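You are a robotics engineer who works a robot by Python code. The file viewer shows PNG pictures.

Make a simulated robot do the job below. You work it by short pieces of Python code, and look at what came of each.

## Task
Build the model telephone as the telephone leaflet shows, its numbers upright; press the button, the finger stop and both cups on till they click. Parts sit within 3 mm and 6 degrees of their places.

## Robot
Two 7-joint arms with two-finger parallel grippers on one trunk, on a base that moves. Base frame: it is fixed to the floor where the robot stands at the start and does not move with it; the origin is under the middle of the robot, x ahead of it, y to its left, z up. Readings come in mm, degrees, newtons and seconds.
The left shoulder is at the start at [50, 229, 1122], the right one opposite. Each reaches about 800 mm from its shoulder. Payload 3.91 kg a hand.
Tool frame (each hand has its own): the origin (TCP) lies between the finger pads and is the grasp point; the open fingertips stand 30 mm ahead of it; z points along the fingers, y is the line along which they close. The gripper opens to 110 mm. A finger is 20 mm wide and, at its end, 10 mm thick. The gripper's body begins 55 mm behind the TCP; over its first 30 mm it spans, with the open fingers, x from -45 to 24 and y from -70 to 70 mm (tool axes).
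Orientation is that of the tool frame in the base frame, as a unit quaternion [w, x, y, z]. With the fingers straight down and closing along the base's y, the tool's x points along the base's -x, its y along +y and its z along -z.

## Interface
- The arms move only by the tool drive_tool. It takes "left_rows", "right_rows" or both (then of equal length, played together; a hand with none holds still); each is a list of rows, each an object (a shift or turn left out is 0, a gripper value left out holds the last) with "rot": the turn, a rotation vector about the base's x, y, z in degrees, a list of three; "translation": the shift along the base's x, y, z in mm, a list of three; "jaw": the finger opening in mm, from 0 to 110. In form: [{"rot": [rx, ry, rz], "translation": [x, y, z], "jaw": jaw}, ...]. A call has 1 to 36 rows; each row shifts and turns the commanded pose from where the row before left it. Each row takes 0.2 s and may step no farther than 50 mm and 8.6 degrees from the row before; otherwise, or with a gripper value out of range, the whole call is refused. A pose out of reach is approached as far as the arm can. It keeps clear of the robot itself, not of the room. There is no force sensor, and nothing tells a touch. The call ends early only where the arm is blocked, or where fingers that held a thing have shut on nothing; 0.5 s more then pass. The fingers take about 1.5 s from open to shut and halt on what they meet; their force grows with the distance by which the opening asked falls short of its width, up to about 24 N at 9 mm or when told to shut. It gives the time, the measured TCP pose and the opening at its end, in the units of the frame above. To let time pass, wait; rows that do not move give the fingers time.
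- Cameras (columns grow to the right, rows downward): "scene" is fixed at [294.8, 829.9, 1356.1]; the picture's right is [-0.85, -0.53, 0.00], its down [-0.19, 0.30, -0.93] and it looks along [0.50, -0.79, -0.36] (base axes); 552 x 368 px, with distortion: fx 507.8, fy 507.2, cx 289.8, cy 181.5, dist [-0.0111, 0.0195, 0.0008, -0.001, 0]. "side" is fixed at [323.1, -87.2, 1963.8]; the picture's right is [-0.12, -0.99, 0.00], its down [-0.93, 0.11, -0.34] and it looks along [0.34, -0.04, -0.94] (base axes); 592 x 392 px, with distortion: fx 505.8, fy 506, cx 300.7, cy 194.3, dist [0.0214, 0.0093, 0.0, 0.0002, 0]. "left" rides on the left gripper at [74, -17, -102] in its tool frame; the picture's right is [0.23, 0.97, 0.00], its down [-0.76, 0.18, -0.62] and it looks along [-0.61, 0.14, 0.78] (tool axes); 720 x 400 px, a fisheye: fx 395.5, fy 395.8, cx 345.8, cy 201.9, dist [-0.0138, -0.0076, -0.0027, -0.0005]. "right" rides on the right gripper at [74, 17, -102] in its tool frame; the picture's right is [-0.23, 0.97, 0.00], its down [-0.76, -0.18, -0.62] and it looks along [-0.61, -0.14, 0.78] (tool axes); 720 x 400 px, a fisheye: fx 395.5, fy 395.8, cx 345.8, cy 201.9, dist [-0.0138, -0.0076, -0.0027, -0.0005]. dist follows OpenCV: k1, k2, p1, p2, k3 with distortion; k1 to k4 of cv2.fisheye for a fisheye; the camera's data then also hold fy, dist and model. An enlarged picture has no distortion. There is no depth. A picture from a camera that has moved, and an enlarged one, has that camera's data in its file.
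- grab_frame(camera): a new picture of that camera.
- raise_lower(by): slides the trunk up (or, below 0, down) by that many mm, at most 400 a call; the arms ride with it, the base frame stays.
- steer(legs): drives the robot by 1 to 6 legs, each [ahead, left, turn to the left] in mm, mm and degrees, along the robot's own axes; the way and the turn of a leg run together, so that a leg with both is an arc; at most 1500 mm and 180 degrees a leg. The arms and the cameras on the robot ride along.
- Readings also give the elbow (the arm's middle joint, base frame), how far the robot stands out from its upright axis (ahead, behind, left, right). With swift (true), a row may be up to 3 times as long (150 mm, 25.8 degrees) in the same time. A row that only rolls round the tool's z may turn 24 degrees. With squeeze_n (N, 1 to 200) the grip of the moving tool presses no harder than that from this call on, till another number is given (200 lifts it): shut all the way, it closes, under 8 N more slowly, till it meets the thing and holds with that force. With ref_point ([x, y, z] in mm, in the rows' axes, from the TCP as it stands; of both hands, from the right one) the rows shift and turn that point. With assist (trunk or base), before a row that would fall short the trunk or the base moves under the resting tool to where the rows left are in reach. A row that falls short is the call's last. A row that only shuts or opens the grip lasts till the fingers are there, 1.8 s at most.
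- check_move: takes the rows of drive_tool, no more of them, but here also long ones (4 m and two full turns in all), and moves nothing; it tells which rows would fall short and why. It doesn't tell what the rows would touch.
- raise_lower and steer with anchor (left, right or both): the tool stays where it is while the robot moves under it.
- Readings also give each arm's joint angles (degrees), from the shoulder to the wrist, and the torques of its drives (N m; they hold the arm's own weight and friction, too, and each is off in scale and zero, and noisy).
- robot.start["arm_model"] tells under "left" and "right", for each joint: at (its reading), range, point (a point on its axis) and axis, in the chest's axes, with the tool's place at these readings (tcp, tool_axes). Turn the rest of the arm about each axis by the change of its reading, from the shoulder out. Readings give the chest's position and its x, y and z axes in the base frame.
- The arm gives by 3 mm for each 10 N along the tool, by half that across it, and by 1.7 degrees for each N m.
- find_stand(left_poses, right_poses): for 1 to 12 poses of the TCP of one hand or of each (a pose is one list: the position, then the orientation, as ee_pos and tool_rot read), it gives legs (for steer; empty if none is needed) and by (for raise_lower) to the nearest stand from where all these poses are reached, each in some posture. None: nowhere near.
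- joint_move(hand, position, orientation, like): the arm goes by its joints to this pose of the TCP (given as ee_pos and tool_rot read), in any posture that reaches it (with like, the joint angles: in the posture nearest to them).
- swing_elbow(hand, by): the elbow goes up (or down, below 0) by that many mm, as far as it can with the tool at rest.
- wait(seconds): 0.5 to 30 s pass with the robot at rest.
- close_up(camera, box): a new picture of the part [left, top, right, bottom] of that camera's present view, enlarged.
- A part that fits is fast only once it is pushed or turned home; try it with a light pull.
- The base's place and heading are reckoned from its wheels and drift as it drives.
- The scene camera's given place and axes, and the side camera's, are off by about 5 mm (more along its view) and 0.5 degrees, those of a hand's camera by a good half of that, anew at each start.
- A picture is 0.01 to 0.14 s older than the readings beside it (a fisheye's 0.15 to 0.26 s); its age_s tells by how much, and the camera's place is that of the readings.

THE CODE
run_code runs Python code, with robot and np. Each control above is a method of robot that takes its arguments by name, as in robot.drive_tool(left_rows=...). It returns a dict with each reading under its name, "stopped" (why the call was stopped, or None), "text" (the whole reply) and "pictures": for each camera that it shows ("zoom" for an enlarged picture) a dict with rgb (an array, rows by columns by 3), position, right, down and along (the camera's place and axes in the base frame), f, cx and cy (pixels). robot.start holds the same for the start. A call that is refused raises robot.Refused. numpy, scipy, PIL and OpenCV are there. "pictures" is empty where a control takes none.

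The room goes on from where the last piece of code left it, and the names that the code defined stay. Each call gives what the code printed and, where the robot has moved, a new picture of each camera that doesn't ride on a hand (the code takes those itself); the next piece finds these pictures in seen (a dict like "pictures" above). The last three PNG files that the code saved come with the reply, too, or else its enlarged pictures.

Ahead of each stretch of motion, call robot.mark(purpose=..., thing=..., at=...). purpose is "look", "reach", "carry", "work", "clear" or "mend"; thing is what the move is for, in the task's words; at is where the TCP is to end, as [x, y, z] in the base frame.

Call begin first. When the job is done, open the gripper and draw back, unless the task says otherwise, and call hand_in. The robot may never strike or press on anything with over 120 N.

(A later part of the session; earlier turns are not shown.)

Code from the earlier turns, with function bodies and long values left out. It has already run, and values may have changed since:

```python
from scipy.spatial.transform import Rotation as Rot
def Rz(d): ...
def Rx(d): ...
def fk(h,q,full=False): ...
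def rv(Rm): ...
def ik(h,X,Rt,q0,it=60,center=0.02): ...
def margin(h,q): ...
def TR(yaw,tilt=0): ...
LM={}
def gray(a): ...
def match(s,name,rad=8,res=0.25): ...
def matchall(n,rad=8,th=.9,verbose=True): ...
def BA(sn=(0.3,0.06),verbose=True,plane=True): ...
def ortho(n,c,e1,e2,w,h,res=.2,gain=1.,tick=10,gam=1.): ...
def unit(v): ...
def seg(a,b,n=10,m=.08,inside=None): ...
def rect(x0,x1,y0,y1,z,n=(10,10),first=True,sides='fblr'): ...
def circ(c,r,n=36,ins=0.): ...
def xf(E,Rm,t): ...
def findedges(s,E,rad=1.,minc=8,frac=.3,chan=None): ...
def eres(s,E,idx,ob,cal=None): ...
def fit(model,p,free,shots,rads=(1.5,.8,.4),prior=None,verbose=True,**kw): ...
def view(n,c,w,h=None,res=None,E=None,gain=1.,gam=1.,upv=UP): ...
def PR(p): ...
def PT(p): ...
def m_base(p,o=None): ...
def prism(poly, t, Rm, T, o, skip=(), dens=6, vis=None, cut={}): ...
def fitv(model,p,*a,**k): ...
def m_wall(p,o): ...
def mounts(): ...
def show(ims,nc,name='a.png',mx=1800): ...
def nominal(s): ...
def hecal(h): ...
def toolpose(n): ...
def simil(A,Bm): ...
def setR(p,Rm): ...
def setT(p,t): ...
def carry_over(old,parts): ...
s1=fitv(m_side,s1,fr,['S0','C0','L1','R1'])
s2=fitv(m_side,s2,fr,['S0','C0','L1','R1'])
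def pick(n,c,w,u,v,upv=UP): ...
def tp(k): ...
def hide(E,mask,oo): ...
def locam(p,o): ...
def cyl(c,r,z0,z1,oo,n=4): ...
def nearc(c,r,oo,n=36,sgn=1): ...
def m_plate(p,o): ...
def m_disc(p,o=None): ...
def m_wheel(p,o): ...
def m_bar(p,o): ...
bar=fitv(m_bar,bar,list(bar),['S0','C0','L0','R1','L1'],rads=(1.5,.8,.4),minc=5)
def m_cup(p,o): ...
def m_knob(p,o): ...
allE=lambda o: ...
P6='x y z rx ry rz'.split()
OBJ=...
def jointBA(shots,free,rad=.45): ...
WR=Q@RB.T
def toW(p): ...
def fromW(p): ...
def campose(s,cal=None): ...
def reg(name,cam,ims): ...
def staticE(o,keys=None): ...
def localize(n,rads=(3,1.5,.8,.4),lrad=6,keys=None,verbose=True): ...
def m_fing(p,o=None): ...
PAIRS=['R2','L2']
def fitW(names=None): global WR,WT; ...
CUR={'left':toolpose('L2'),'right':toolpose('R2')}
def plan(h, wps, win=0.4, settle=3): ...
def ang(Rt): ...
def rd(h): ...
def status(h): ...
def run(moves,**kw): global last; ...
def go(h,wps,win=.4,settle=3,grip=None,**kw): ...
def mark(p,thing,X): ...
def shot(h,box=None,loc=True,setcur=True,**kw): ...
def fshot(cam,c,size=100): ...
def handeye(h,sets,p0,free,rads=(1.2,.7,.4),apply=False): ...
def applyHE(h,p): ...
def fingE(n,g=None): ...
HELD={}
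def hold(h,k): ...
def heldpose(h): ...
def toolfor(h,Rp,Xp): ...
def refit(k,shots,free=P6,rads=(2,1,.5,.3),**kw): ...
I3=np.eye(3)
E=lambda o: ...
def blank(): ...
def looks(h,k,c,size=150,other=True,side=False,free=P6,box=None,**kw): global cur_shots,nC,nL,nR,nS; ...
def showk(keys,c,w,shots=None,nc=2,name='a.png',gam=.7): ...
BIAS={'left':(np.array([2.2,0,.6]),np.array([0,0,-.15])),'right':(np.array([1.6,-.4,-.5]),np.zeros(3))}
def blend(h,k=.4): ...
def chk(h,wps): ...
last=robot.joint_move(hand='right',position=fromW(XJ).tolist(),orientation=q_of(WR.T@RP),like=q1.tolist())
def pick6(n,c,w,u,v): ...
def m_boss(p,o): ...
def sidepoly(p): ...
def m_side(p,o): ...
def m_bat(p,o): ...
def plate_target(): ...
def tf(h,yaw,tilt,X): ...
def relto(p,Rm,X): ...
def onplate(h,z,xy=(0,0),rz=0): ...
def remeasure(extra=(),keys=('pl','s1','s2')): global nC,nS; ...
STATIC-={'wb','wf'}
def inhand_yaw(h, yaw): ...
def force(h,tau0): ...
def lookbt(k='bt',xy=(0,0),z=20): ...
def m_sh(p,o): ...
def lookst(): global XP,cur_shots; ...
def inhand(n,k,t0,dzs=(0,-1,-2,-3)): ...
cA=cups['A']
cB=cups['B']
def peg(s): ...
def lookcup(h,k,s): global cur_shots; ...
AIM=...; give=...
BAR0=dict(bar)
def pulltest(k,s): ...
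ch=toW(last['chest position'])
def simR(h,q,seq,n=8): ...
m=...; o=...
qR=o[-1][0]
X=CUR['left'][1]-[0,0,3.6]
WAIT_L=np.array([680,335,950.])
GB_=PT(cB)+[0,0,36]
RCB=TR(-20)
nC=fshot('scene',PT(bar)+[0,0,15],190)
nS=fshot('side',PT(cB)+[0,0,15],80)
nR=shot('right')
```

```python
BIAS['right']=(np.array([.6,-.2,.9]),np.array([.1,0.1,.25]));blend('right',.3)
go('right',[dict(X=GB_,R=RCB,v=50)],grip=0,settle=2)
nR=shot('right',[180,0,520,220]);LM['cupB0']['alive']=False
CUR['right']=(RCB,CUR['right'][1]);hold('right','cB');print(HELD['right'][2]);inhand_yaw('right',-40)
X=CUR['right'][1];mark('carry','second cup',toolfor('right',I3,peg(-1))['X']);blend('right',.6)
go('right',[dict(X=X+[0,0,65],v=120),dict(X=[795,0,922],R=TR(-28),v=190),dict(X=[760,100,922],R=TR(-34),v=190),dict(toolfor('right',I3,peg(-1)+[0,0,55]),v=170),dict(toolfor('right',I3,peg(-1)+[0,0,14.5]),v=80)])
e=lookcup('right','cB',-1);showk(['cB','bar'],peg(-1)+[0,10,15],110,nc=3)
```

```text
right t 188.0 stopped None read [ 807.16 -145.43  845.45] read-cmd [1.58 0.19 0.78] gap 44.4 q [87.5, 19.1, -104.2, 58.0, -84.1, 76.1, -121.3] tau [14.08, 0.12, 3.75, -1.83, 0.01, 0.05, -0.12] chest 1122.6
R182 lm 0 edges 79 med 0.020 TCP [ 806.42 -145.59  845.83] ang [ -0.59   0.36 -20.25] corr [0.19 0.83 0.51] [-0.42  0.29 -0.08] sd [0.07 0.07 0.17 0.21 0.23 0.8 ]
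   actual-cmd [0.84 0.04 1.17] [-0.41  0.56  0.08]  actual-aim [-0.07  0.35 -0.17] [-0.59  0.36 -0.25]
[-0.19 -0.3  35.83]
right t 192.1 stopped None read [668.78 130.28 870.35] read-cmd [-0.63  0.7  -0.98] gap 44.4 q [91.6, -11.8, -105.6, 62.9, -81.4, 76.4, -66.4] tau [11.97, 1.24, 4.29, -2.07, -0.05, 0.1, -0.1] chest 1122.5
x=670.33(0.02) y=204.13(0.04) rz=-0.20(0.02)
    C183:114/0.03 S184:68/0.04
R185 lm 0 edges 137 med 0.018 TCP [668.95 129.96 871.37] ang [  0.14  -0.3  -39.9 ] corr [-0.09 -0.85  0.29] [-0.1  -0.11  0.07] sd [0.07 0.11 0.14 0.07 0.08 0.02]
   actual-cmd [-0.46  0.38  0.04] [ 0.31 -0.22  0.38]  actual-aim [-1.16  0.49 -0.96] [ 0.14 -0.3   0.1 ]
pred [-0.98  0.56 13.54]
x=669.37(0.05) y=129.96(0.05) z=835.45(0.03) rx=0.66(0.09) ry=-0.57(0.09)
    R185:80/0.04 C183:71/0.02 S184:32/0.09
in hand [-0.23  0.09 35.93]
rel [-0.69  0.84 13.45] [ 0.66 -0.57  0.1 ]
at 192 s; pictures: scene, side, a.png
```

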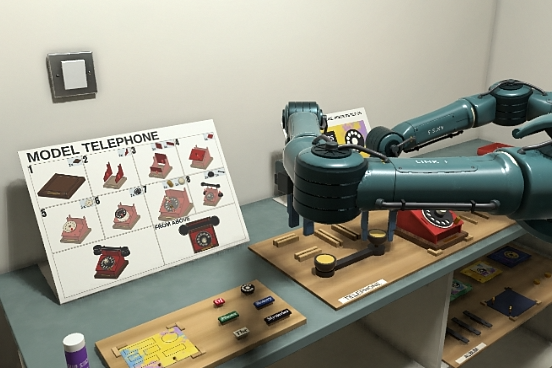

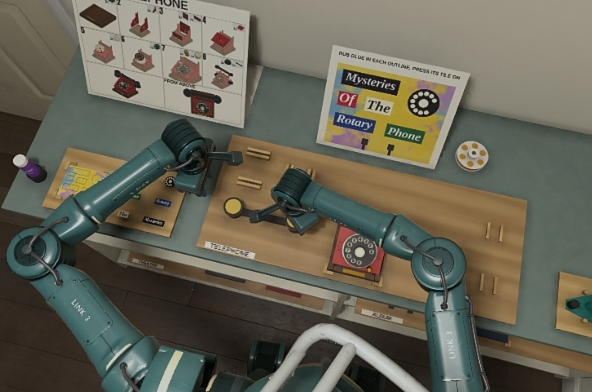

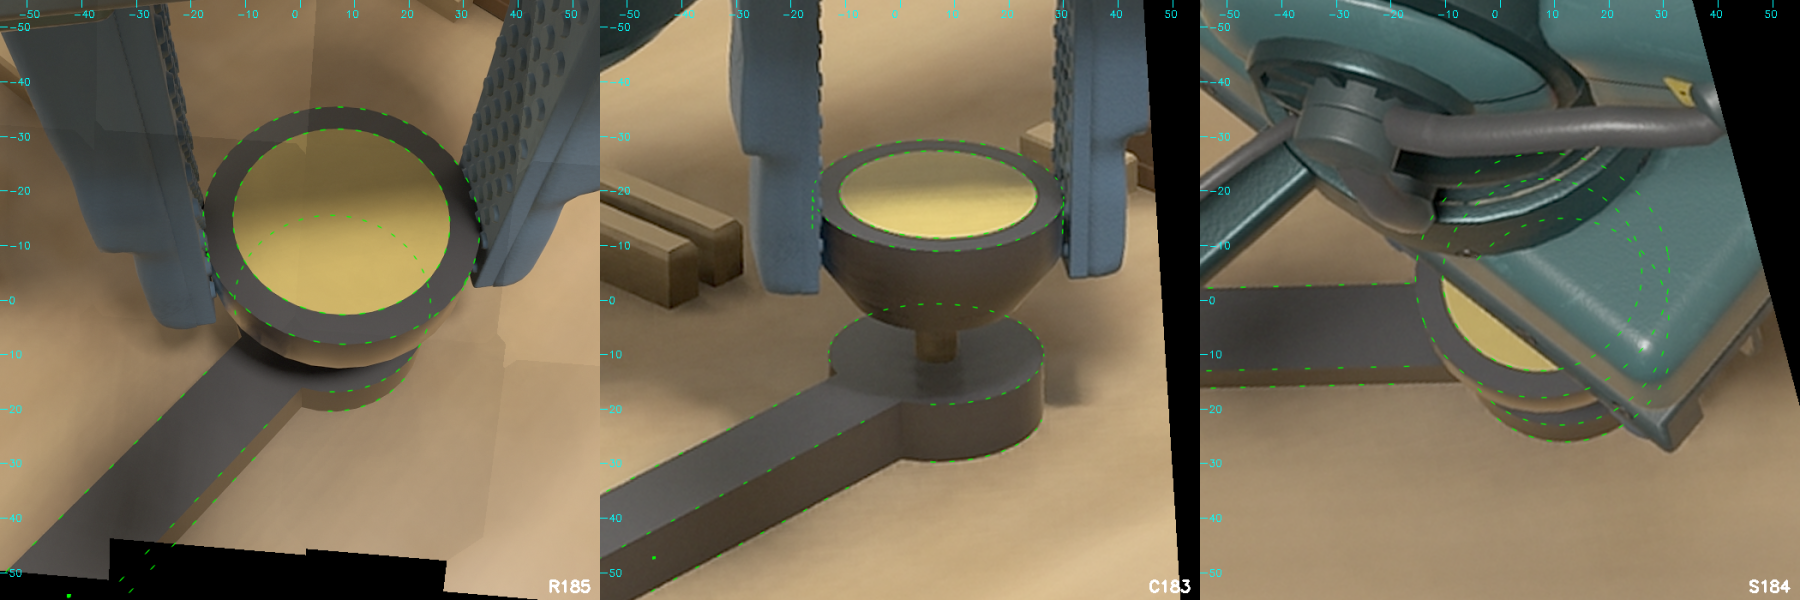

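```python
hold('right','cB');blend('right',.25);tau0=np.array(last['right_joint torques'])
go('right',[dict(toolfor('right',I3,peg(-1)+[0,0,10.5]),v=10),dict(toolfor('right',I3,peg(-1)+[0,0,5.5]),v=12)],win=.2)
e=lookcup('right','cB',-1);force('right',tau0)
if e[2]<6.8:
    mark('work','second cup',toolfor('right',I3,peg(-1))['X'])
    go('right',[dict(X=CUR['right'][1]-[0,0,e[2]+9.5],v=12)],win=.2);AIM=CUR['right']
    e=lookcup('right','cB',-1);force('right',tau0);give=CUR['right'][1][2]-AIM[1][2];print('give',give)
showk(['cB','bar'],peg(-1)+[0,10,10],110,nc=3)
```

```text
right t 193.8 stopped None read [671.56 128.87 863.05] read-cmd [ 1.36 -0.44 -0.12] gap 44.4 q [90.6, -12.5, -106.1, 61.1, -81.3, 76.8, -67.5] tau [11.94, 0.45, 4.09, -2.14, -0.07, 0.13, -0.12] chest 1122.5
x=670.33(0.02) y=204.04(0.04) rz=-0.20(0.02)
    C186:112/0.03 S187:67/0.04
R188 lm 0 edges 110 med 0.015 TCP [670.23 128.96 863.73] ang [ -0.58   0.39 -39.87] corr [0.79 0.15 0.26] [ 0.02 -0.03  0.15] sd [0.08 0.12 0.16 0.08 0.09 0.03]
   actual-cmd [ 0.04 -0.35  0.56] [ 0.21 -0.01  0.47]  actual-aim [ 0.23 -0.58  0.31] [-0.05  0.13  0.12]
pred [ 0.16 -0.53  5.81]
x=670.21(0.04) y=128.55(0.04) z=827.95(0.03) rx=-0.01(0.09) ry=0.06(0.09)
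    R188:80/0.02 C186:72/0.02 S187:36/0.06
in hand [-0.2   0.11 35.79]
rel [ 0.15 -0.48  5.95] [-0.01  0.06  0.12]
axial force from torques 0.5 N full [-0.08 -0.07  0.45]
right t 196.1 stopped None read [670.02 128.39 857.65] read-cmd [-0.17 -0.91  9.93] gap 44.4 q [89.7, -12.9, -106.5, 60.3, -81.8, 76.3, -67.8] tau [5.27, -0.42, 0.39, -1.19, -0.13, -0.47, -0.02] chest 1122.2
x=670.47(0.02) y=204.03(0.04) rz=-0.34(0.02)
    C189:109/0.03 S190:67/0.05
R191 lm 0 edges 98 med 0.027 TCP [670.07 129.61 857.27] ang [ -0.51   0.25 -39.83] corr [-1.16  0.78  1.51] [0.02 0.04 0.13] sd [0.09 0.23 0.19 0.09 0.09 0.03]
   actual-cmd [-0.12  0.31  9.55] [ 0.28 -0.15  0.51]  actual-aim [-0.16  0.65  8.99] [ 0.07 -0.14  0.04]
pred [ 0.13  0.18 -0.65]
x=670.14(0.05) y=129.11(0.05) z=821.91(0.03) rx=0.08(0.10) ry=0.02(0.11)
    R191:80/0.05 C189:71/0.03 S190:28/0.06
in hand [-0.29  0.   35.37]
rel [ 0.12  0.08 -0.09] [0.08 0.02 0.16]
axial force from torques 15.5 N full [ 0.8   2.54 17.43]
give 8.986978449558706
at 196 s; pictures: scene, side, a.png
```

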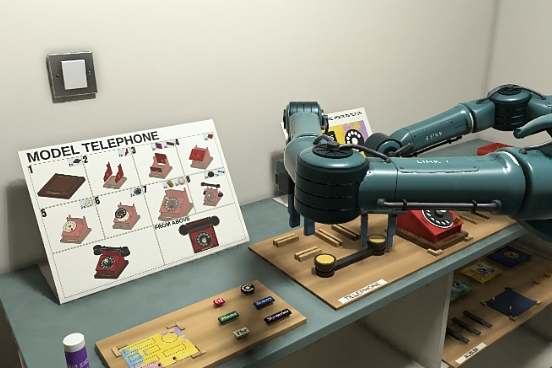

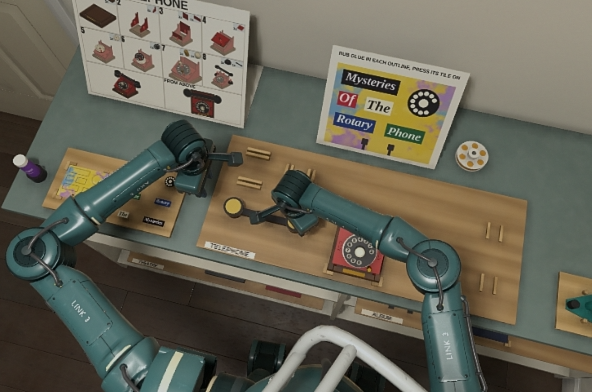

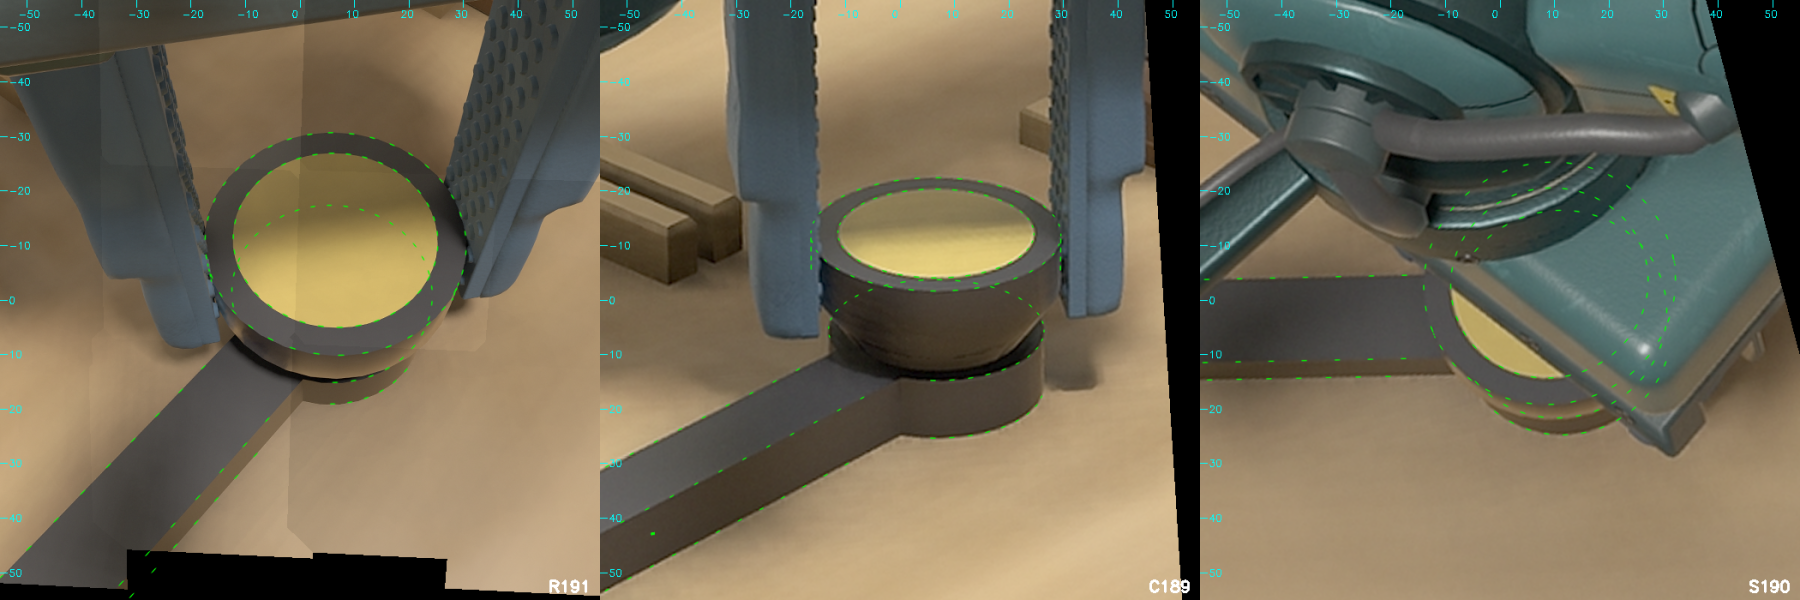

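```python
CUR['right']=AIM;BAR0=dict(bar)
mark('work','second cup',AIM[1]+[0,0,give+3.3])
go('right',[dict(X=AIM[1]+[0,0,give+3.3],v=14)],win=.2)
pulltest('cB',-1)
def chk2(seq):
    rows={'left':[],'right':[]};cur=dict(CUR)
    for st_ in seq:
        for h in rows:
            Rc,Xc=cur[h];w=st_.get(h,{});X=np.array(w.get('X',Xc),float);Rn=w.get('R',Rc)
            rows[h].append({'translation':(WR.T@(X-Xc)).tolist(),'rot':(WR.T@np.degrees(rv(Rn@Rc.T))).tolist()});cur[h]=(Rn,X)
    print(robot.check_move(left_rows=rows['left'],right_rows=rows['right'])['text'])
g=5;HC=np.array([635,100,1055.]);RR=Rz(g)@Rx(90)@TR(-90);RL=Rz(g)@Rx(-90)@TR(90);DH=RR[:,2]
GBAR=PT(bar)+PR(bar)@[0,28,31];XR=CUR['right'][1]
XLH=HC+31*DH-[0,0,28];XRH=HC-15*DH
seq=[{'right':dict(X=XR+[0,0,70])},{'right':dict(X=[655,110,1000],R=Rx(25)@TR(-55))},{'right':dict(X=XRH-55*DH,R=RR)},{'left':dict(X=GBAR+[0,0,70])},{'left':dict(X=GBAR)},{'left':dict(X=GBAR+[0,0,60])},{'left':dict(X=XLH+70*DH,R=RL)},{'left':dict(X=XLH)},{'right':dict(X=XRH)},{'left':dict(X=XLH+170*DH)},{'right':dict(X=[693,-27,1010],R=TR(-90))},{'right':dict(X=[693,-27,931])}]
chk2(seq)
ch=toW(last['chest position'])
print(simR('right',last['right_joint angles'],[CUR['right'],(CUR['right'][0],XR+[0,0,70]),(Rx(25)@TR(-55),[655,110,1000]),(RR,XRH-55*DH),(RR,XRH),(TR(-90),[693,-27,1010])]))
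```

```text
right t 198.0 stopped None read [670.98 128.12 859.55] read-cmd [ 0.79 -1.19 -0.46] gap 44.4 q [90.3, -12.7, -106.2, 60.8, -81.5, 76.8, -67.5] tau [12.18, 0.91, 3.95, -2.21, -0.05, 0.03, -0.07] chest 1121.6
x=671.55(0.05) y=203.69(0.11) z=809.76(0.06) rx=-0.05(0.05) ry=0.35(0.20) rz=-0.41(0.05)
    C192:49/0.04 S193:60/0.06
ends z [np.float64(809.69), np.float64(809.82)]
x=670.93(0.06) y=203.74(0.10) z=812.33(0.08) rx=-1.53(0.06) ry=-0.51(0.23) rz=-0.81(0.04)
    C192:71/0.11 S193:65/0.07
ends z [np.float64(810.33), np.float64(814.33)]
x=670.48(0.03) y=203.84(0.06) z=813.53(0.05) rx=-0.19(0.03) ry=0.32(0.13) rz=-0.41(0.03)
    C192:110/0.03 S193:63/0.03
ends z [np.float64(813.27), np.float64(813.78)]
x=670.12(0.04) y=128.92(0.05) z=825.85(0.04) rx=-0.03(0.10)
    C192:71/0.04 S193:35/0.06
every row is in reach
([(array([  96.,  -11., -100.,   63.,  -79.,   84.,  -67.]), array([ 565., -148., 1153.])), (array([ 97.,  10., -90.,  87., -78.,  67., -48.]), array([ 573., -259., 1160.])), (array([ 56.,  36., -59., 105., -43.,  40., -66.]), array([ 487., -397.,  985.])), (array([ 59.,  29., -64., 103., -48.,  33., -62.]), array([ 512., -361.,  987.])), (array([ 109.,   16., -102.,   85.,  -71.,   85.,  -24.]), array([ 555., -293., 1218.]))], np.float64(10.782638561863369), np.float64(33.3217735966731), np.float64(4.417342216852836e-13))
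at 198 s; pictures: scene, side, a.png
```

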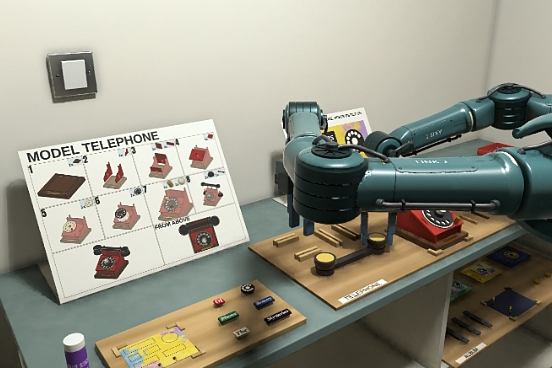

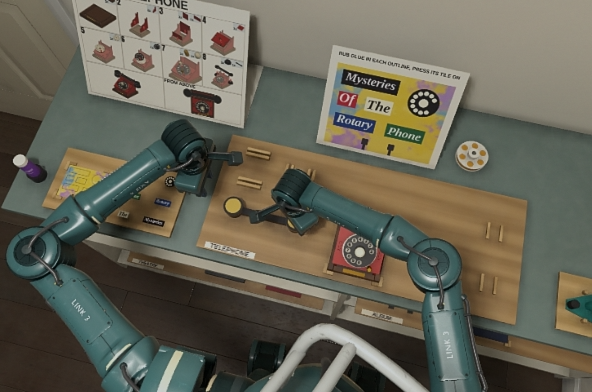

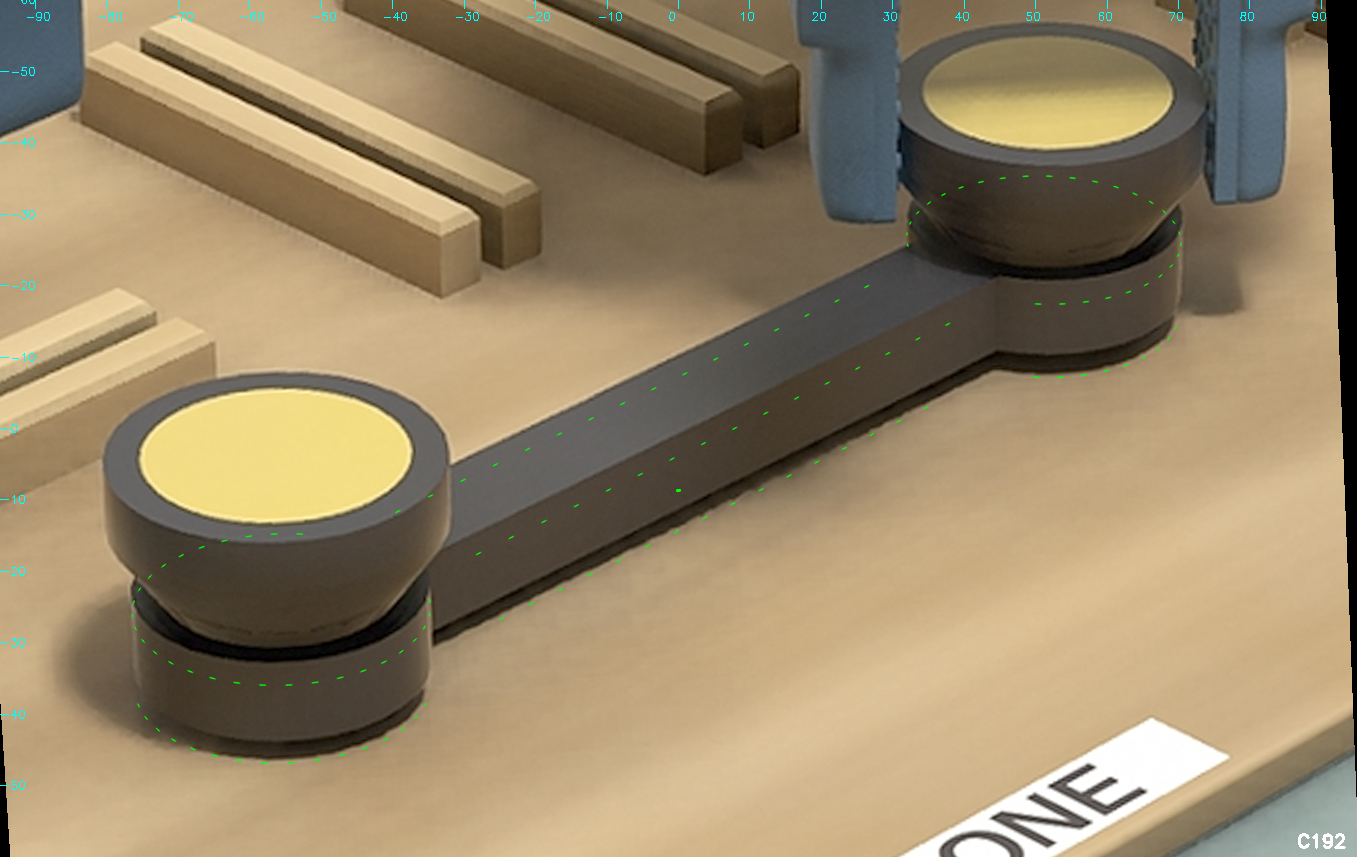

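```python
X=CUR['right'][1]-[0,0,3.9]
mark('clear','second cup',X+[0,0,70])
go('right',[dict(X=X,v=12)],win=.2,grip=58,settle=0)
mark('reach','handset',XRH);blend('right')
go('right',[dict(X=X+[0,0,70],v=120),dict(X=[655,110,1000],R=Rx(25)@TR(-55),v=170,jaw=36),dict(X=XRH-55*DH,R=RR,v=170)],settle=0)
print('elbow',toW(last['right_elbow']))
GBAR=PT(bar)+PR(bar)@[0,28,31]
mark('reach','handset',GBAR)
go('left',[dict(X=GBAR+[0,0,75],R=TR(90+bar['rz']),v=170),dict(X=GBAR+[0,0,15],v=100)])
nC=fshot('scene',PT(bar)+[0,0,15],200);nS=fshot('side',PT(bar),200);refit('bar',[nC,nS],'x y rz',rads=(2,1,.35),minc=5)
def m_hs(p,o):
    E=[m_bar(p,o)];oo=locam(p,o)
    for s in(1,-1):
        c=np.vstack([circ([0,s*75,32.1],18,24),circ([0,s*75,32],22.95,36)])
        E.append(xf(np.vstack([c if oo[2]>40 else nearc([0,s*75,32],22.95,oo),cyl((0,s*75),22.95,24,32,PR(p).T@(o-PT(p)))]),PR(p),PT(p)))
    return np.vstack(E)
OBJ['bar']=(m_hs,bar);STATIC-={'cA','cB'};refit('bar',[nC,nS],'x y rz',rads=(.7,.35),minc=5)
nL=shot('left')
show([view(n,PT(bar)+[0,10,15],200,E=lambda o:np.vstack([staticE(o),fingE(nL)]),gam=.7) for n in[nL,nC]],2)
```

```text
right t 199.3 stopped None read [671.11 129.77 855.85] read-cmd [ 0.91  0.46 -0.26] gap 58.5 q [89.9, -12.7, -106.4, 60.7, -81.7, 76.4, -67.5] tau [11.96, 0.45, 3.91, -2.11, -0.05, 0.11, -0.12] chest 1121.6
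right t 203.5 stopped None read [ 641.75   29.31 1053.67] read-cmd [ 0.91 -1.25 -0.63] gap 35.4 q [57.0, 36.7, -60.4, 104.9, -41.7, 38.9, -67.0] tau [10.71, 2.16, 4.62, 2.72, 0.38, -0.2, -0.03] chest 1121.4
elbow [ 488.65 -403.04  989.75]
left t 206.0 stopped None read [672.28 232.38 854.82] read-cmd [ 1.76 -0.65 -1.2 ] gap 34.0 q [82.7, 50.4, -94.9, 102.5, -96.9, 80.8, -37.5] tau [12.53, 1.5, 6.17, 0.42, -0.04, -0.11, 0.0] chest 1121.4
x=670.56(0.02) y=203.77(0.04) rz=-0.37(0.02)
    C194:101/0.02 S195:66/0.03
x=670.58(0.02) y=203.75(0.02) rz=-0.38(0.01)
    C194:236/0.04 S195:163/0.04
L196 lm 4 edges 71 med 0.027 TCP [671.23 232.6  856.  ] ang [ 0.2  -0.   89.73] corr [-0.26  1.01  0.32] [0.29 0.02 0.17] sd [0.03 0.17 0.15 0.12 0.06 0.04]
   actual-cmd [ 0.7  -0.43 -0.03] [ 0.28  0.13 -0.29]  actual-aim [ 0.6   0.57 -0.  ] [ 0.2  -0.    0.06]
at 206 s; pictures: scene, side, a.png
```

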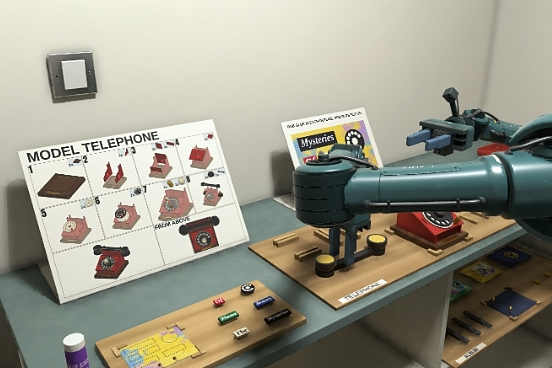

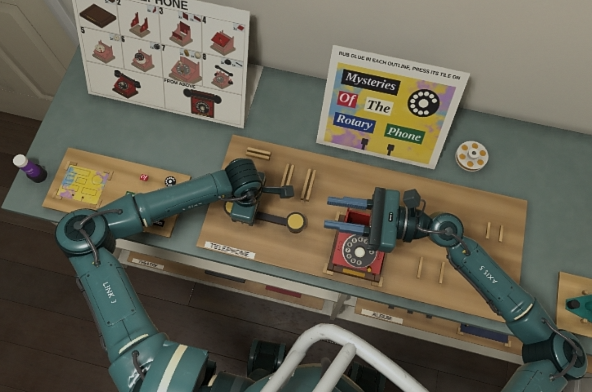

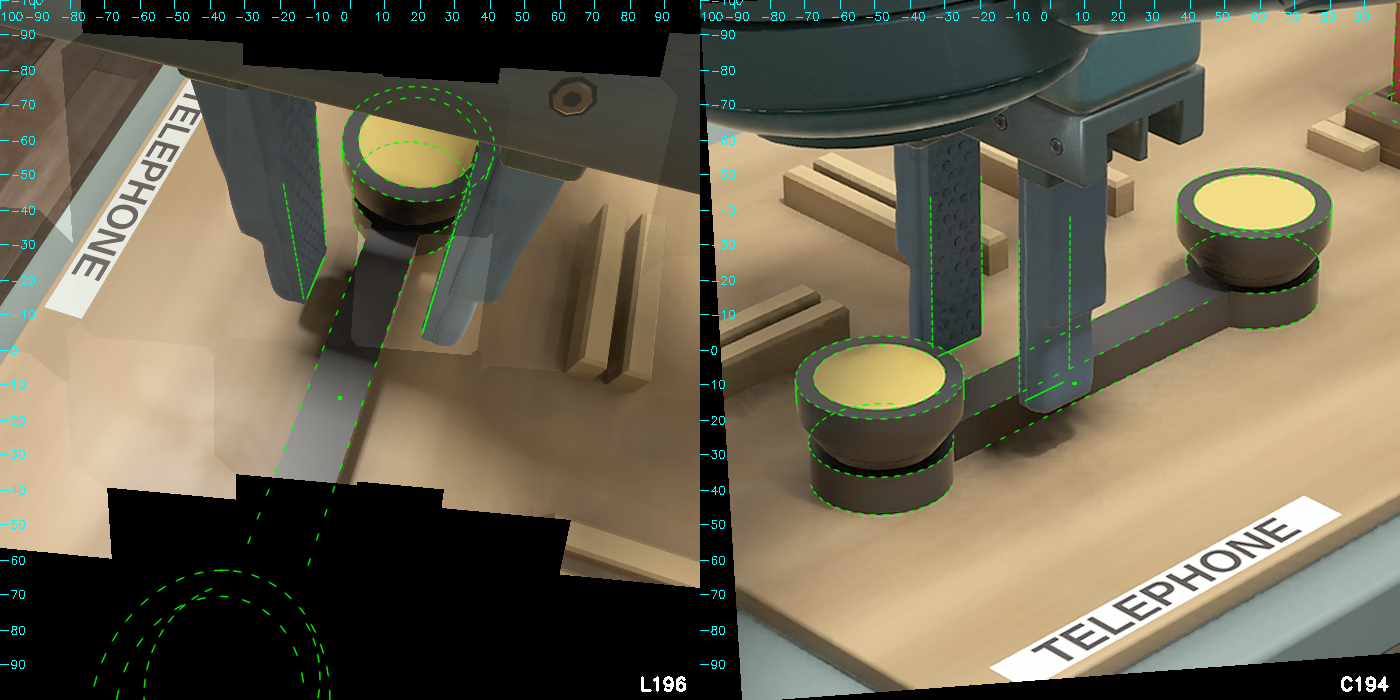

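```python
GBAR=PT(bar)+PR(bar)@[0,28,30.8];blend('left',.3)
go('left',[dict(X=GBAR,R=TR(90+bar['rz']),v=45)],grip=0,settle=2)
nL=shot('left');hold('left','bar');print(HELD['left'][2])
assert 13<last['left_finger_gap']<17
X=CUR['left'][1];RBH=Rz(g)@Rx(-90);w=toolfor('left',RBH,HC)
mark('carry','handset',w['X']);blend('left',.5)
go('left',[dict(X=X+[0,0,70],v=110),dict(X=w['X']+60*DH,R=w['R'],v=150),dict(w,v=80)])
nC=fshot('scene',HC,220);nS=fshot('side',HC,160);heldpose('left');print({k:round(bar[k],2) for k in P6})
refit('bar',[nC,nS],'x y z',rads=(3,2,1),minc=5);refit('bar',[nC,nS],rads=(1.5,.8,.4),minc=5)
nR=shot('right',loc=False);print(toolpose(nR)[1],rd('right')[1])
show([view(n,HC,230,E=lambda o:np.vstack([m_hs(bar,o),fingE(nR)]),gam=.7) for n in[nC,nS,nR]],3)
```

```text
left t 208.2 stopped None read [671.69 230.55 838.42] read-cmd [ 1.51 -1.71 -2.34] gap 14.7 q [82.3, 49.7, -97.2, 101.7, -97.7, 78.4, -37.3] tau [12.53, 0.94, 6.05, 0.56, 0.06, -0.14, 0.02] chest 1121.5
L197 lm 4 edges 41 med 0.041 TCP [670.71 231.63 840.13] ang [ 0.14 -0.09 89.71] corr [-1.9  -0.12  1.35] [ 0.17 -0.14  0.15] sd [0.04 0.18 0.16 0.12 0.08 0.05]
   actual-cmd [ 0.53 -0.62 -0.63] [ 0.34  0.   -0.17]  actual-aim [-0.05 -0.11 -0.67] [ 0.14 -0.09  0.09]
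[27.96  0.04 30.06]
left t 212.9 stopped None read [ 633.84  128.81 1027.04] read-cmd [ 1.93 -1.86 -0.29] gap 14.7 q [57.6, 67.3, -69.7, 112.0, -9.6, 42.1, -96.9] tau [9.39, 4.45, 6.58, 1.73, 0.79, 0.08, -0.02] chest 1122.2
{'x': 635.0, 'y': 100.0, 'z': 1055.0, 'rx': -90.0, 'ry': -5.0, 'rz': -0.0}
x=636.14(0.02) y=99.68(0.02) z=1054.92(0.02)
    C198:200/0.11 S199:169/0.15
x=636.12(0.03) y=99.60(0.02) z=1055.00(0.03) rx=-90.14(0.01) ry=-5.05(0.05) rz=0.05(0.02)
    C198:187/0.04 S199:157/0.06
[ 641.74   31.33 1054.37] [ 641.84   29.34 1053.27]
at 213 s; pictures: scene, side, a.png
```

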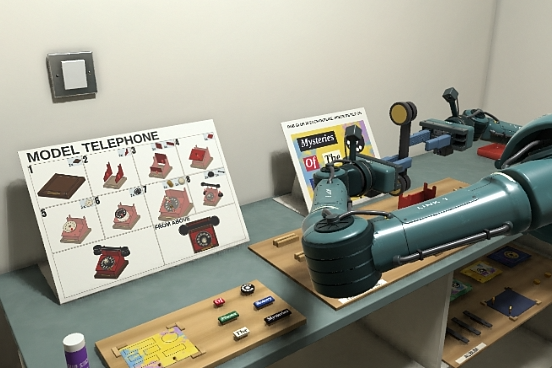

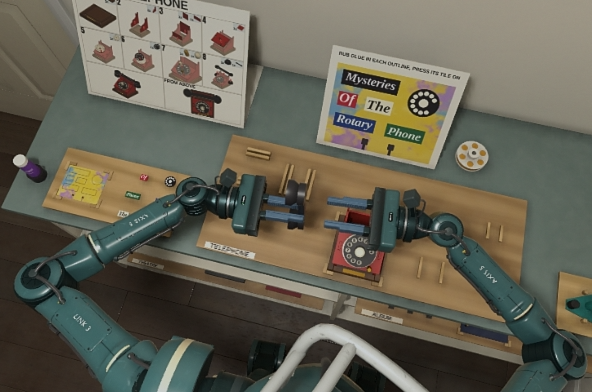

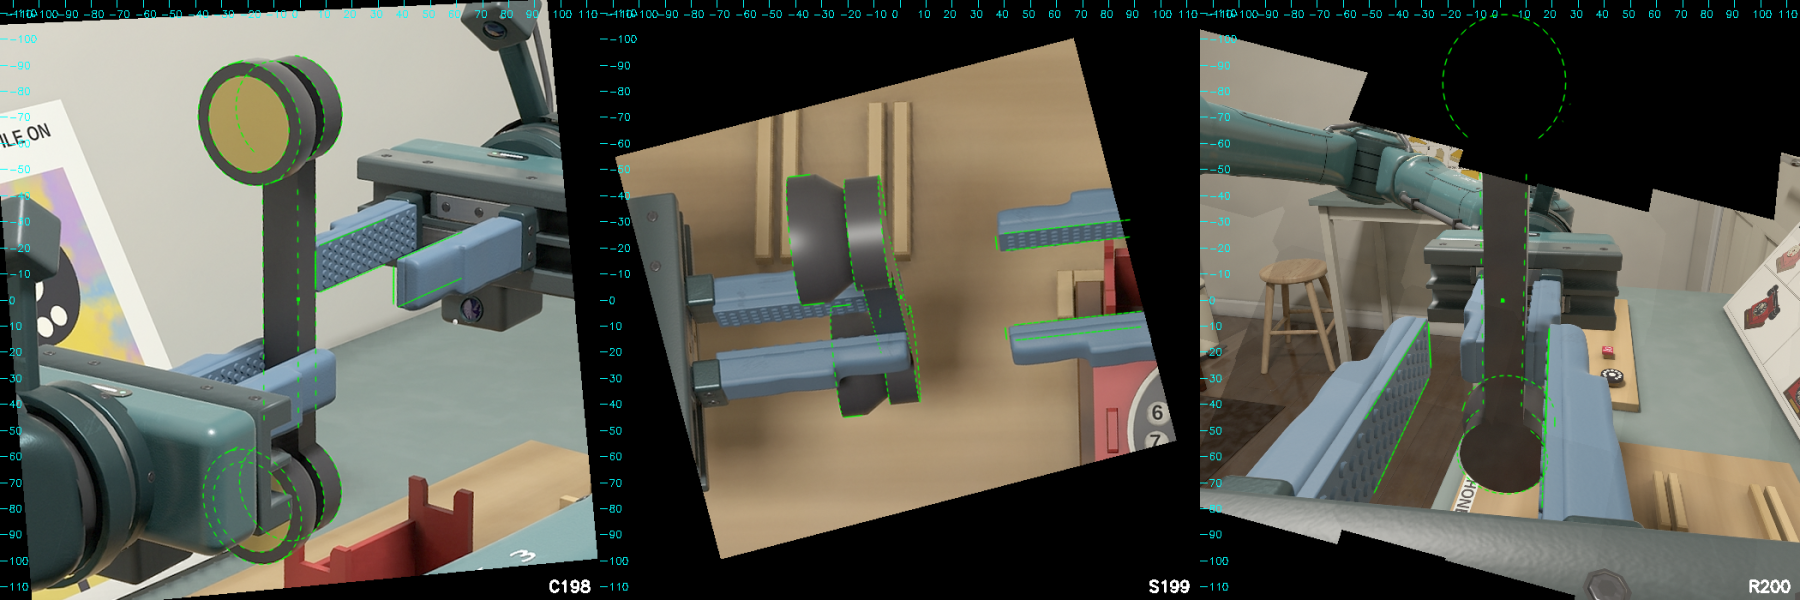

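```python
STATIC.add('bar');CUR['right']=localize(nR,rads=(2.5,1.5,.8,.4),keys={'bar'})
RRt=PR(bar)@RBH.T@RR;XRt=PT(bar)-15*PR(bar)[:,2]
print(XRt-CUR['right'][1],np.degrees(rv(RRt@CUR['right'][0].T)))
assert np.linalg.norm(CUR['right'][1]-rd('right')[1])<4
mark('reach','handset',XRt)
go('right',[dict(X=XRt,R=RRt,v=70)],settle=3)
nR=shot('right',rads=(2.5,1.5,.8,.4),keys={'bar'});d=PR(bar).T@(CUR['right'][1]-XRt);print(d)
if abs(d[0])<1.5 and np.abs(d).max()<3:
    go('right',[],grip=0,settle=2)
nC=fshot('scene',HC,140);nS=fshot('side',HC,140)
show([view(n,HC,140,gam=.7) for n in[nC,nS]],2)
```

```text
R200 lm 19 edges 68 med 0.025 TCP [ 641.45   30.31 1054.93] ang [ 89.74   5.31 -90.21] corr [-0.29 -1.02  0.56] [-0.11  0.08  0.27] sd [0.05 0.13 0.13 0.01 0.01 0.01]
[-4.01 54.35  0.11] [ 0.13 -0.16 -0.25]
right t 214.8 stopped None read [ 638.02   84.54 1053.55] read-cmd [ 1.19 -0.36 -0.86] gap 35.4 q [60.0, 29.2, -65.1, 102.9, -46.5, 32.5, -63.7] tau [10.47, -0.1, 4.77, 2.54, 0.35, -0.22, -0.06] chest 1122.2
R201 lm 16 edges 42 med 0.019 TCP [ 637.25   84.18 1054.38] ang [ 90.02   5.   -90.04] corr [ 1.93  0.75 -0.03] [0.01 0.   0.23] sd [0.04 0.16 0.16 0.01 0.02 0.01]
   actual-cmd [ 0.42 -0.73 -0.03] [ 0.05 -0.16  0.15]  actual-aim [-0.19 -0.48 -0.66] [ 0.16 -0.   -0.06]
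[-0.24  0.66 -0.46]
right t 216.0 stopped None read [ 638.24   84.52 1053.55] read-cmd [ 1.41 -0.39 -0.86] gap 15.1 q [60.0, 29.2, -65.1, 102.9, -46.5, 32.5, -63.7] tau [10.5, -0.04, 4.67, 2.86, 0.38, -0.14, -0.09] chest 1122.2
at 216 s; pictures: scene, side, a.png
```

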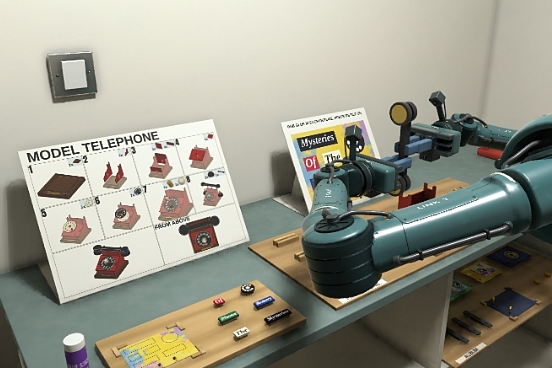

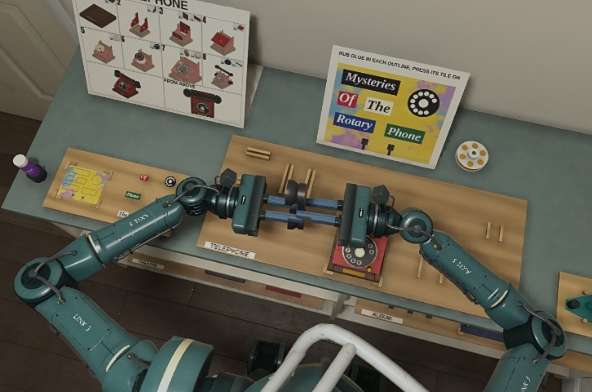

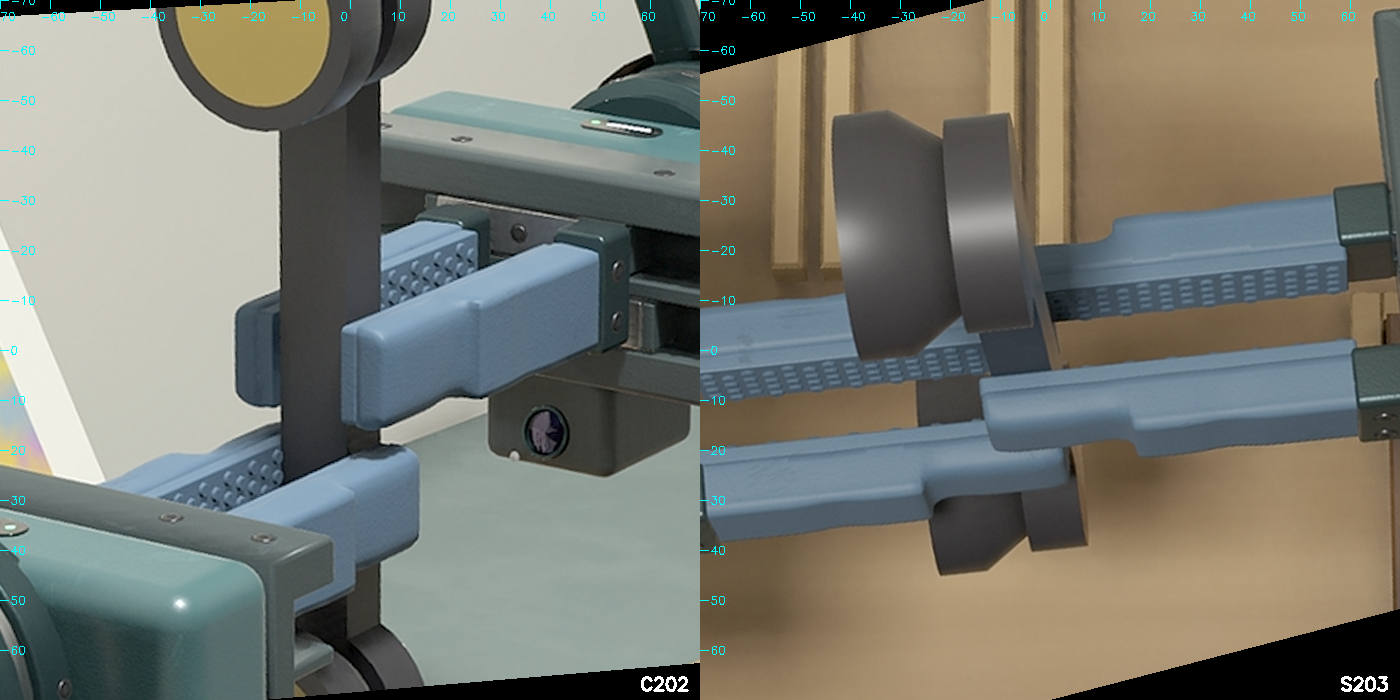

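```python
assert 14<last['right_finger_gap']<17
X=CUR['left'][1]+115*DH
mark('clear','handset',X)
go('left',[],grip=40,settle=0)
go('left',[dict(X=X,v=130)],settle=2)
nC=fshot('scene',HC,220);nS=fshot('side',HC,140);refit('bar',[nC,nS],rads=(2.5,1.5,.8,.4),minc=5)
nR=shot('right',rads=(2.5,1.5,.8,.4),keys={'bar'});hold('right','bar');print(HELD['right'][2])
P=[PT(s)+PR(s)@[40.5,0,100] for s in(s1,s2)];XH=(P[0]+P[1])/2;XH[2]=916;RH=Rz(np.degrees(np.arctan2(P[1][0]-P[0][0],90)))@Rx(180);print(XH)
assert np.linalg.norm(HELD['right'][2]-[0,0,15])<2.5
wps=[dict(X=[675,10,1052],R=Rz(1.4)@Rx(25)@TR(-90),v=150),dict(toolfor('right',RH,XH+[0,0,72]),v=120),dict(toolfor('right',RH,XH+[0,0,19]),v=65)]
r=chk('right',wps);assert 'every row' in r['text']
mark('carry','handset',toolfor('right',RH,XH)['X']);blend('right',.5)
go('right',wps)
looks('right','bar',XH,size=220,other=False,side=True,minc=5);e=relto(bar,RH,XH);print(PT(bar)-XH)
showk(['bar','s1','s2'],XH,220,nc=3)
```

```text
left t 216.8 stopped None read [ 633.77  128.99 1026.94] read-cmd [ 1.86 -1.68 -0.39] gap 40.0 q [57.6, 67.3, -69.7, 112.0, -9.6, 42.2, -96.9] tau [9.47, 4.12, 6.32, 1.72, 0.67, 0.07, -0.03] chest 1122.2
left t 218.7 stopped None read [ 623.84  244.31 1024.11] read-cmd [ 1.96 -0.93 -3.22] gap 40.0 q [51.9, 79.7, -65.3, 103.6, -3.4, 62.3, -102.4] tau [7.55, 6.37, 6.3, 0.93, 0.94, 0.22, -0.02] chest 1122.2
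x=635.77(0.02) y=99.66(0.02) z=1054.80(0.02) rx=-90.18(0.01) ry=-5.04(0.05) rz=0.05(0.01)
    C204:222/0.04 S205:151/0.06
R206 lm 19 edges 33 med 0.028 TCP [ 637.07   84.37 1054.13] ang [ 89.98   5.01 -90.05] corr [ 1.8   0.9  -0.13] [0.01 0.   0.24] sd [0.05 0.16 0.15 0.01 0.01 0.01]
   actual-cmd [ 0.24 -0.53 -0.28] [ 0.01 -0.16  0.16]  actual-aim [-0.18  0.19 -0.25] [-0.04  0.    0.02]
[ 0.67  0.04 15.34]
[692.92 -27.62 916.  ]
every row is in reach
right t 223.0 stopped None read [692.52 -28.21 949.09] read-cmd [ 0.06 -0.24 -0.93] gap 15.1 q [105.9, 15.5, -108.2, 87.0, -73.6, 77.1, -23.0] tau [12.94, 1.35, 4.87, -3.34, -0.03, 0.09, -0.1] chest 1120.7
R207 lm 1 edges 438 med 0.032 TCP [692.98 -27.93 950.12] ang [  0.37  -0.13 -89.63] corr [0.5  0.44 0.1 ] [0.09 0.06 0.05] sd [0.03 0.03 0.04 0.02 0.02 0.01]
   actual-cmd [0.53 0.04 0.09] [0.26 0.1  0.33]  actual-aim [ 0.11  0.41 -0.22] [ 0.2  -0.1   0.29]
pred {'x': 693.05, 'y': -27.16, 'z': 934.79, 'rx': -179.8, 'ry': 0.1, 'rz': -0.35}
x=693.05(0.02) y=-27.22(0.03) z=934.72(0.02) rx=-179.83(0.02) ry=-0.01(0.07) rz=-0.40(0.01)
    R207:35/0.02 C208:160/0.04 S209:134/0.02
rel [  0.13  -0.4  -18.72] [ 0.17 -0.01 -0.33]
[ 0.13  0.4  18.72]
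at 223 s; pictures: scene, side, a.png
```

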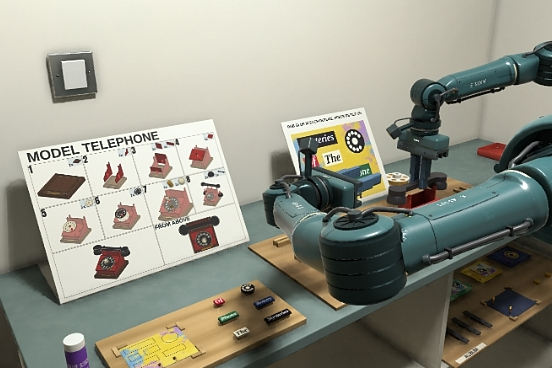

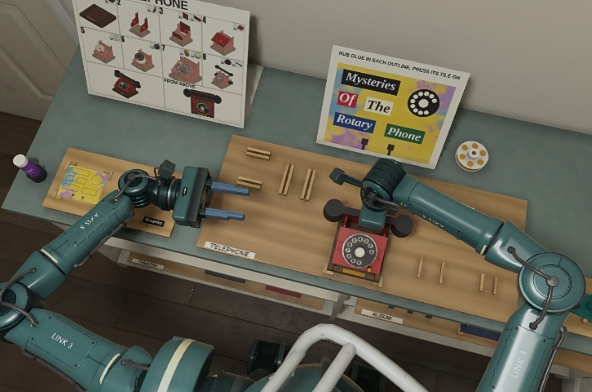

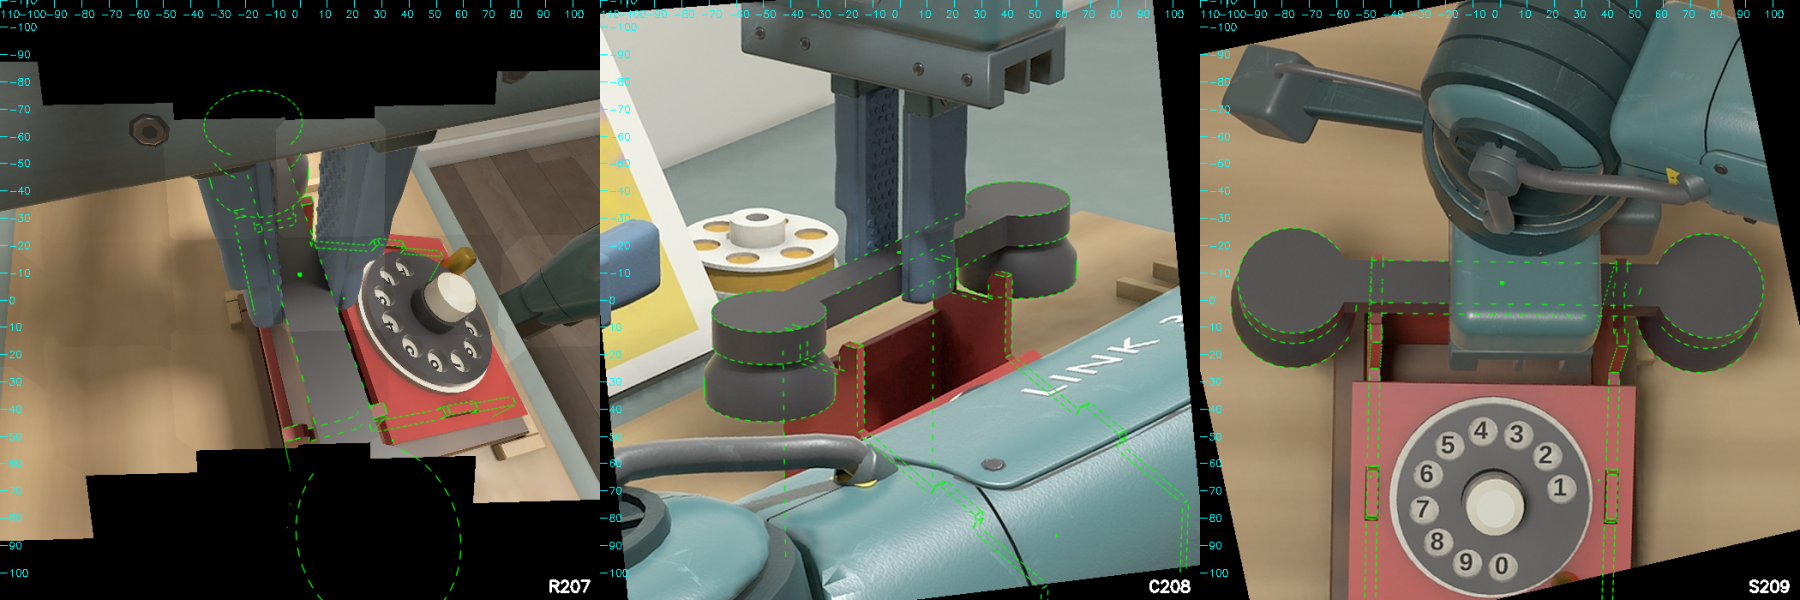

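```python
hold('right','bar'); blend('right',.3)
t=toolfor('right',RH,XH+np.array([0,0,-.5]))
print(t['X'], CUR['right'][1], t['X']-CUR['right'][1])
```

```text
[692.85 -28.29 930.9 ] [693.   -28.   950.36] [ -0.16  -0.28 -19.46]
at 223 s; pictures: none, as the robot has not moved
```

```python
mark('carry','handset',t['X'])
go('right',[dict(t,v=22)],win=.2)
looks('right','bar',XH,size=220,other=False,side=True,minc=5); print(PT(bar)-XH)
print(relto(bar,RH,XH))
```

```text
right t 224.9 stopped None read [692.74 -29.09 931.09] read-cmd [ 0.45 -0.84  0.53] gap 15.1 q [104.1, 15.3, -109.4, 87.1, -75.4, 75.4, -22.2] tau [11.65, 1.09, 4.0, -3.01, -0.06, 0.1, -0.1] chest 1120.8
R210 lm 0 edges 439 med 0.036 TCP [693.   -28.08 931.44] ang [  0.23  -0.33 -89.97] corr [-0.83  0.78 -0.21] [0.19 0.1  0.15] sd [0.03 0.04 0.05 0.02 0.02 0.02]
   actual-cmd [0.7  0.17 0.88] [ 0.24 -0.09  0.29]  actual-aim [0.15 0.2  0.54] [ 0.03 -0.19 -0.01]
pred {'x': 693.12, 'y': -27.41, 'z': 916.04, 'rx': -179.97, 'ry': 0.19, 'rz': -0.05}
x=693.14(0.02) y=-27.36(0.03) z=915.94(0.02) rx=-179.98(0.02) ry=0.21(0.06) rz=-0.08(0.02)
    R210:29/0.02 C211:132/0.04 S212:125/0.03
[ 0.22  0.26 -0.06]
rel [ 0.22 -0.26  0.06] [ 0.02  0.21 -0.02]
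[ 0.22 -0.26  0.06]
at 225 s; pictures: scene, side, 1937_zoom.png, 1938_zoom.png, 1939_zoom.png
```

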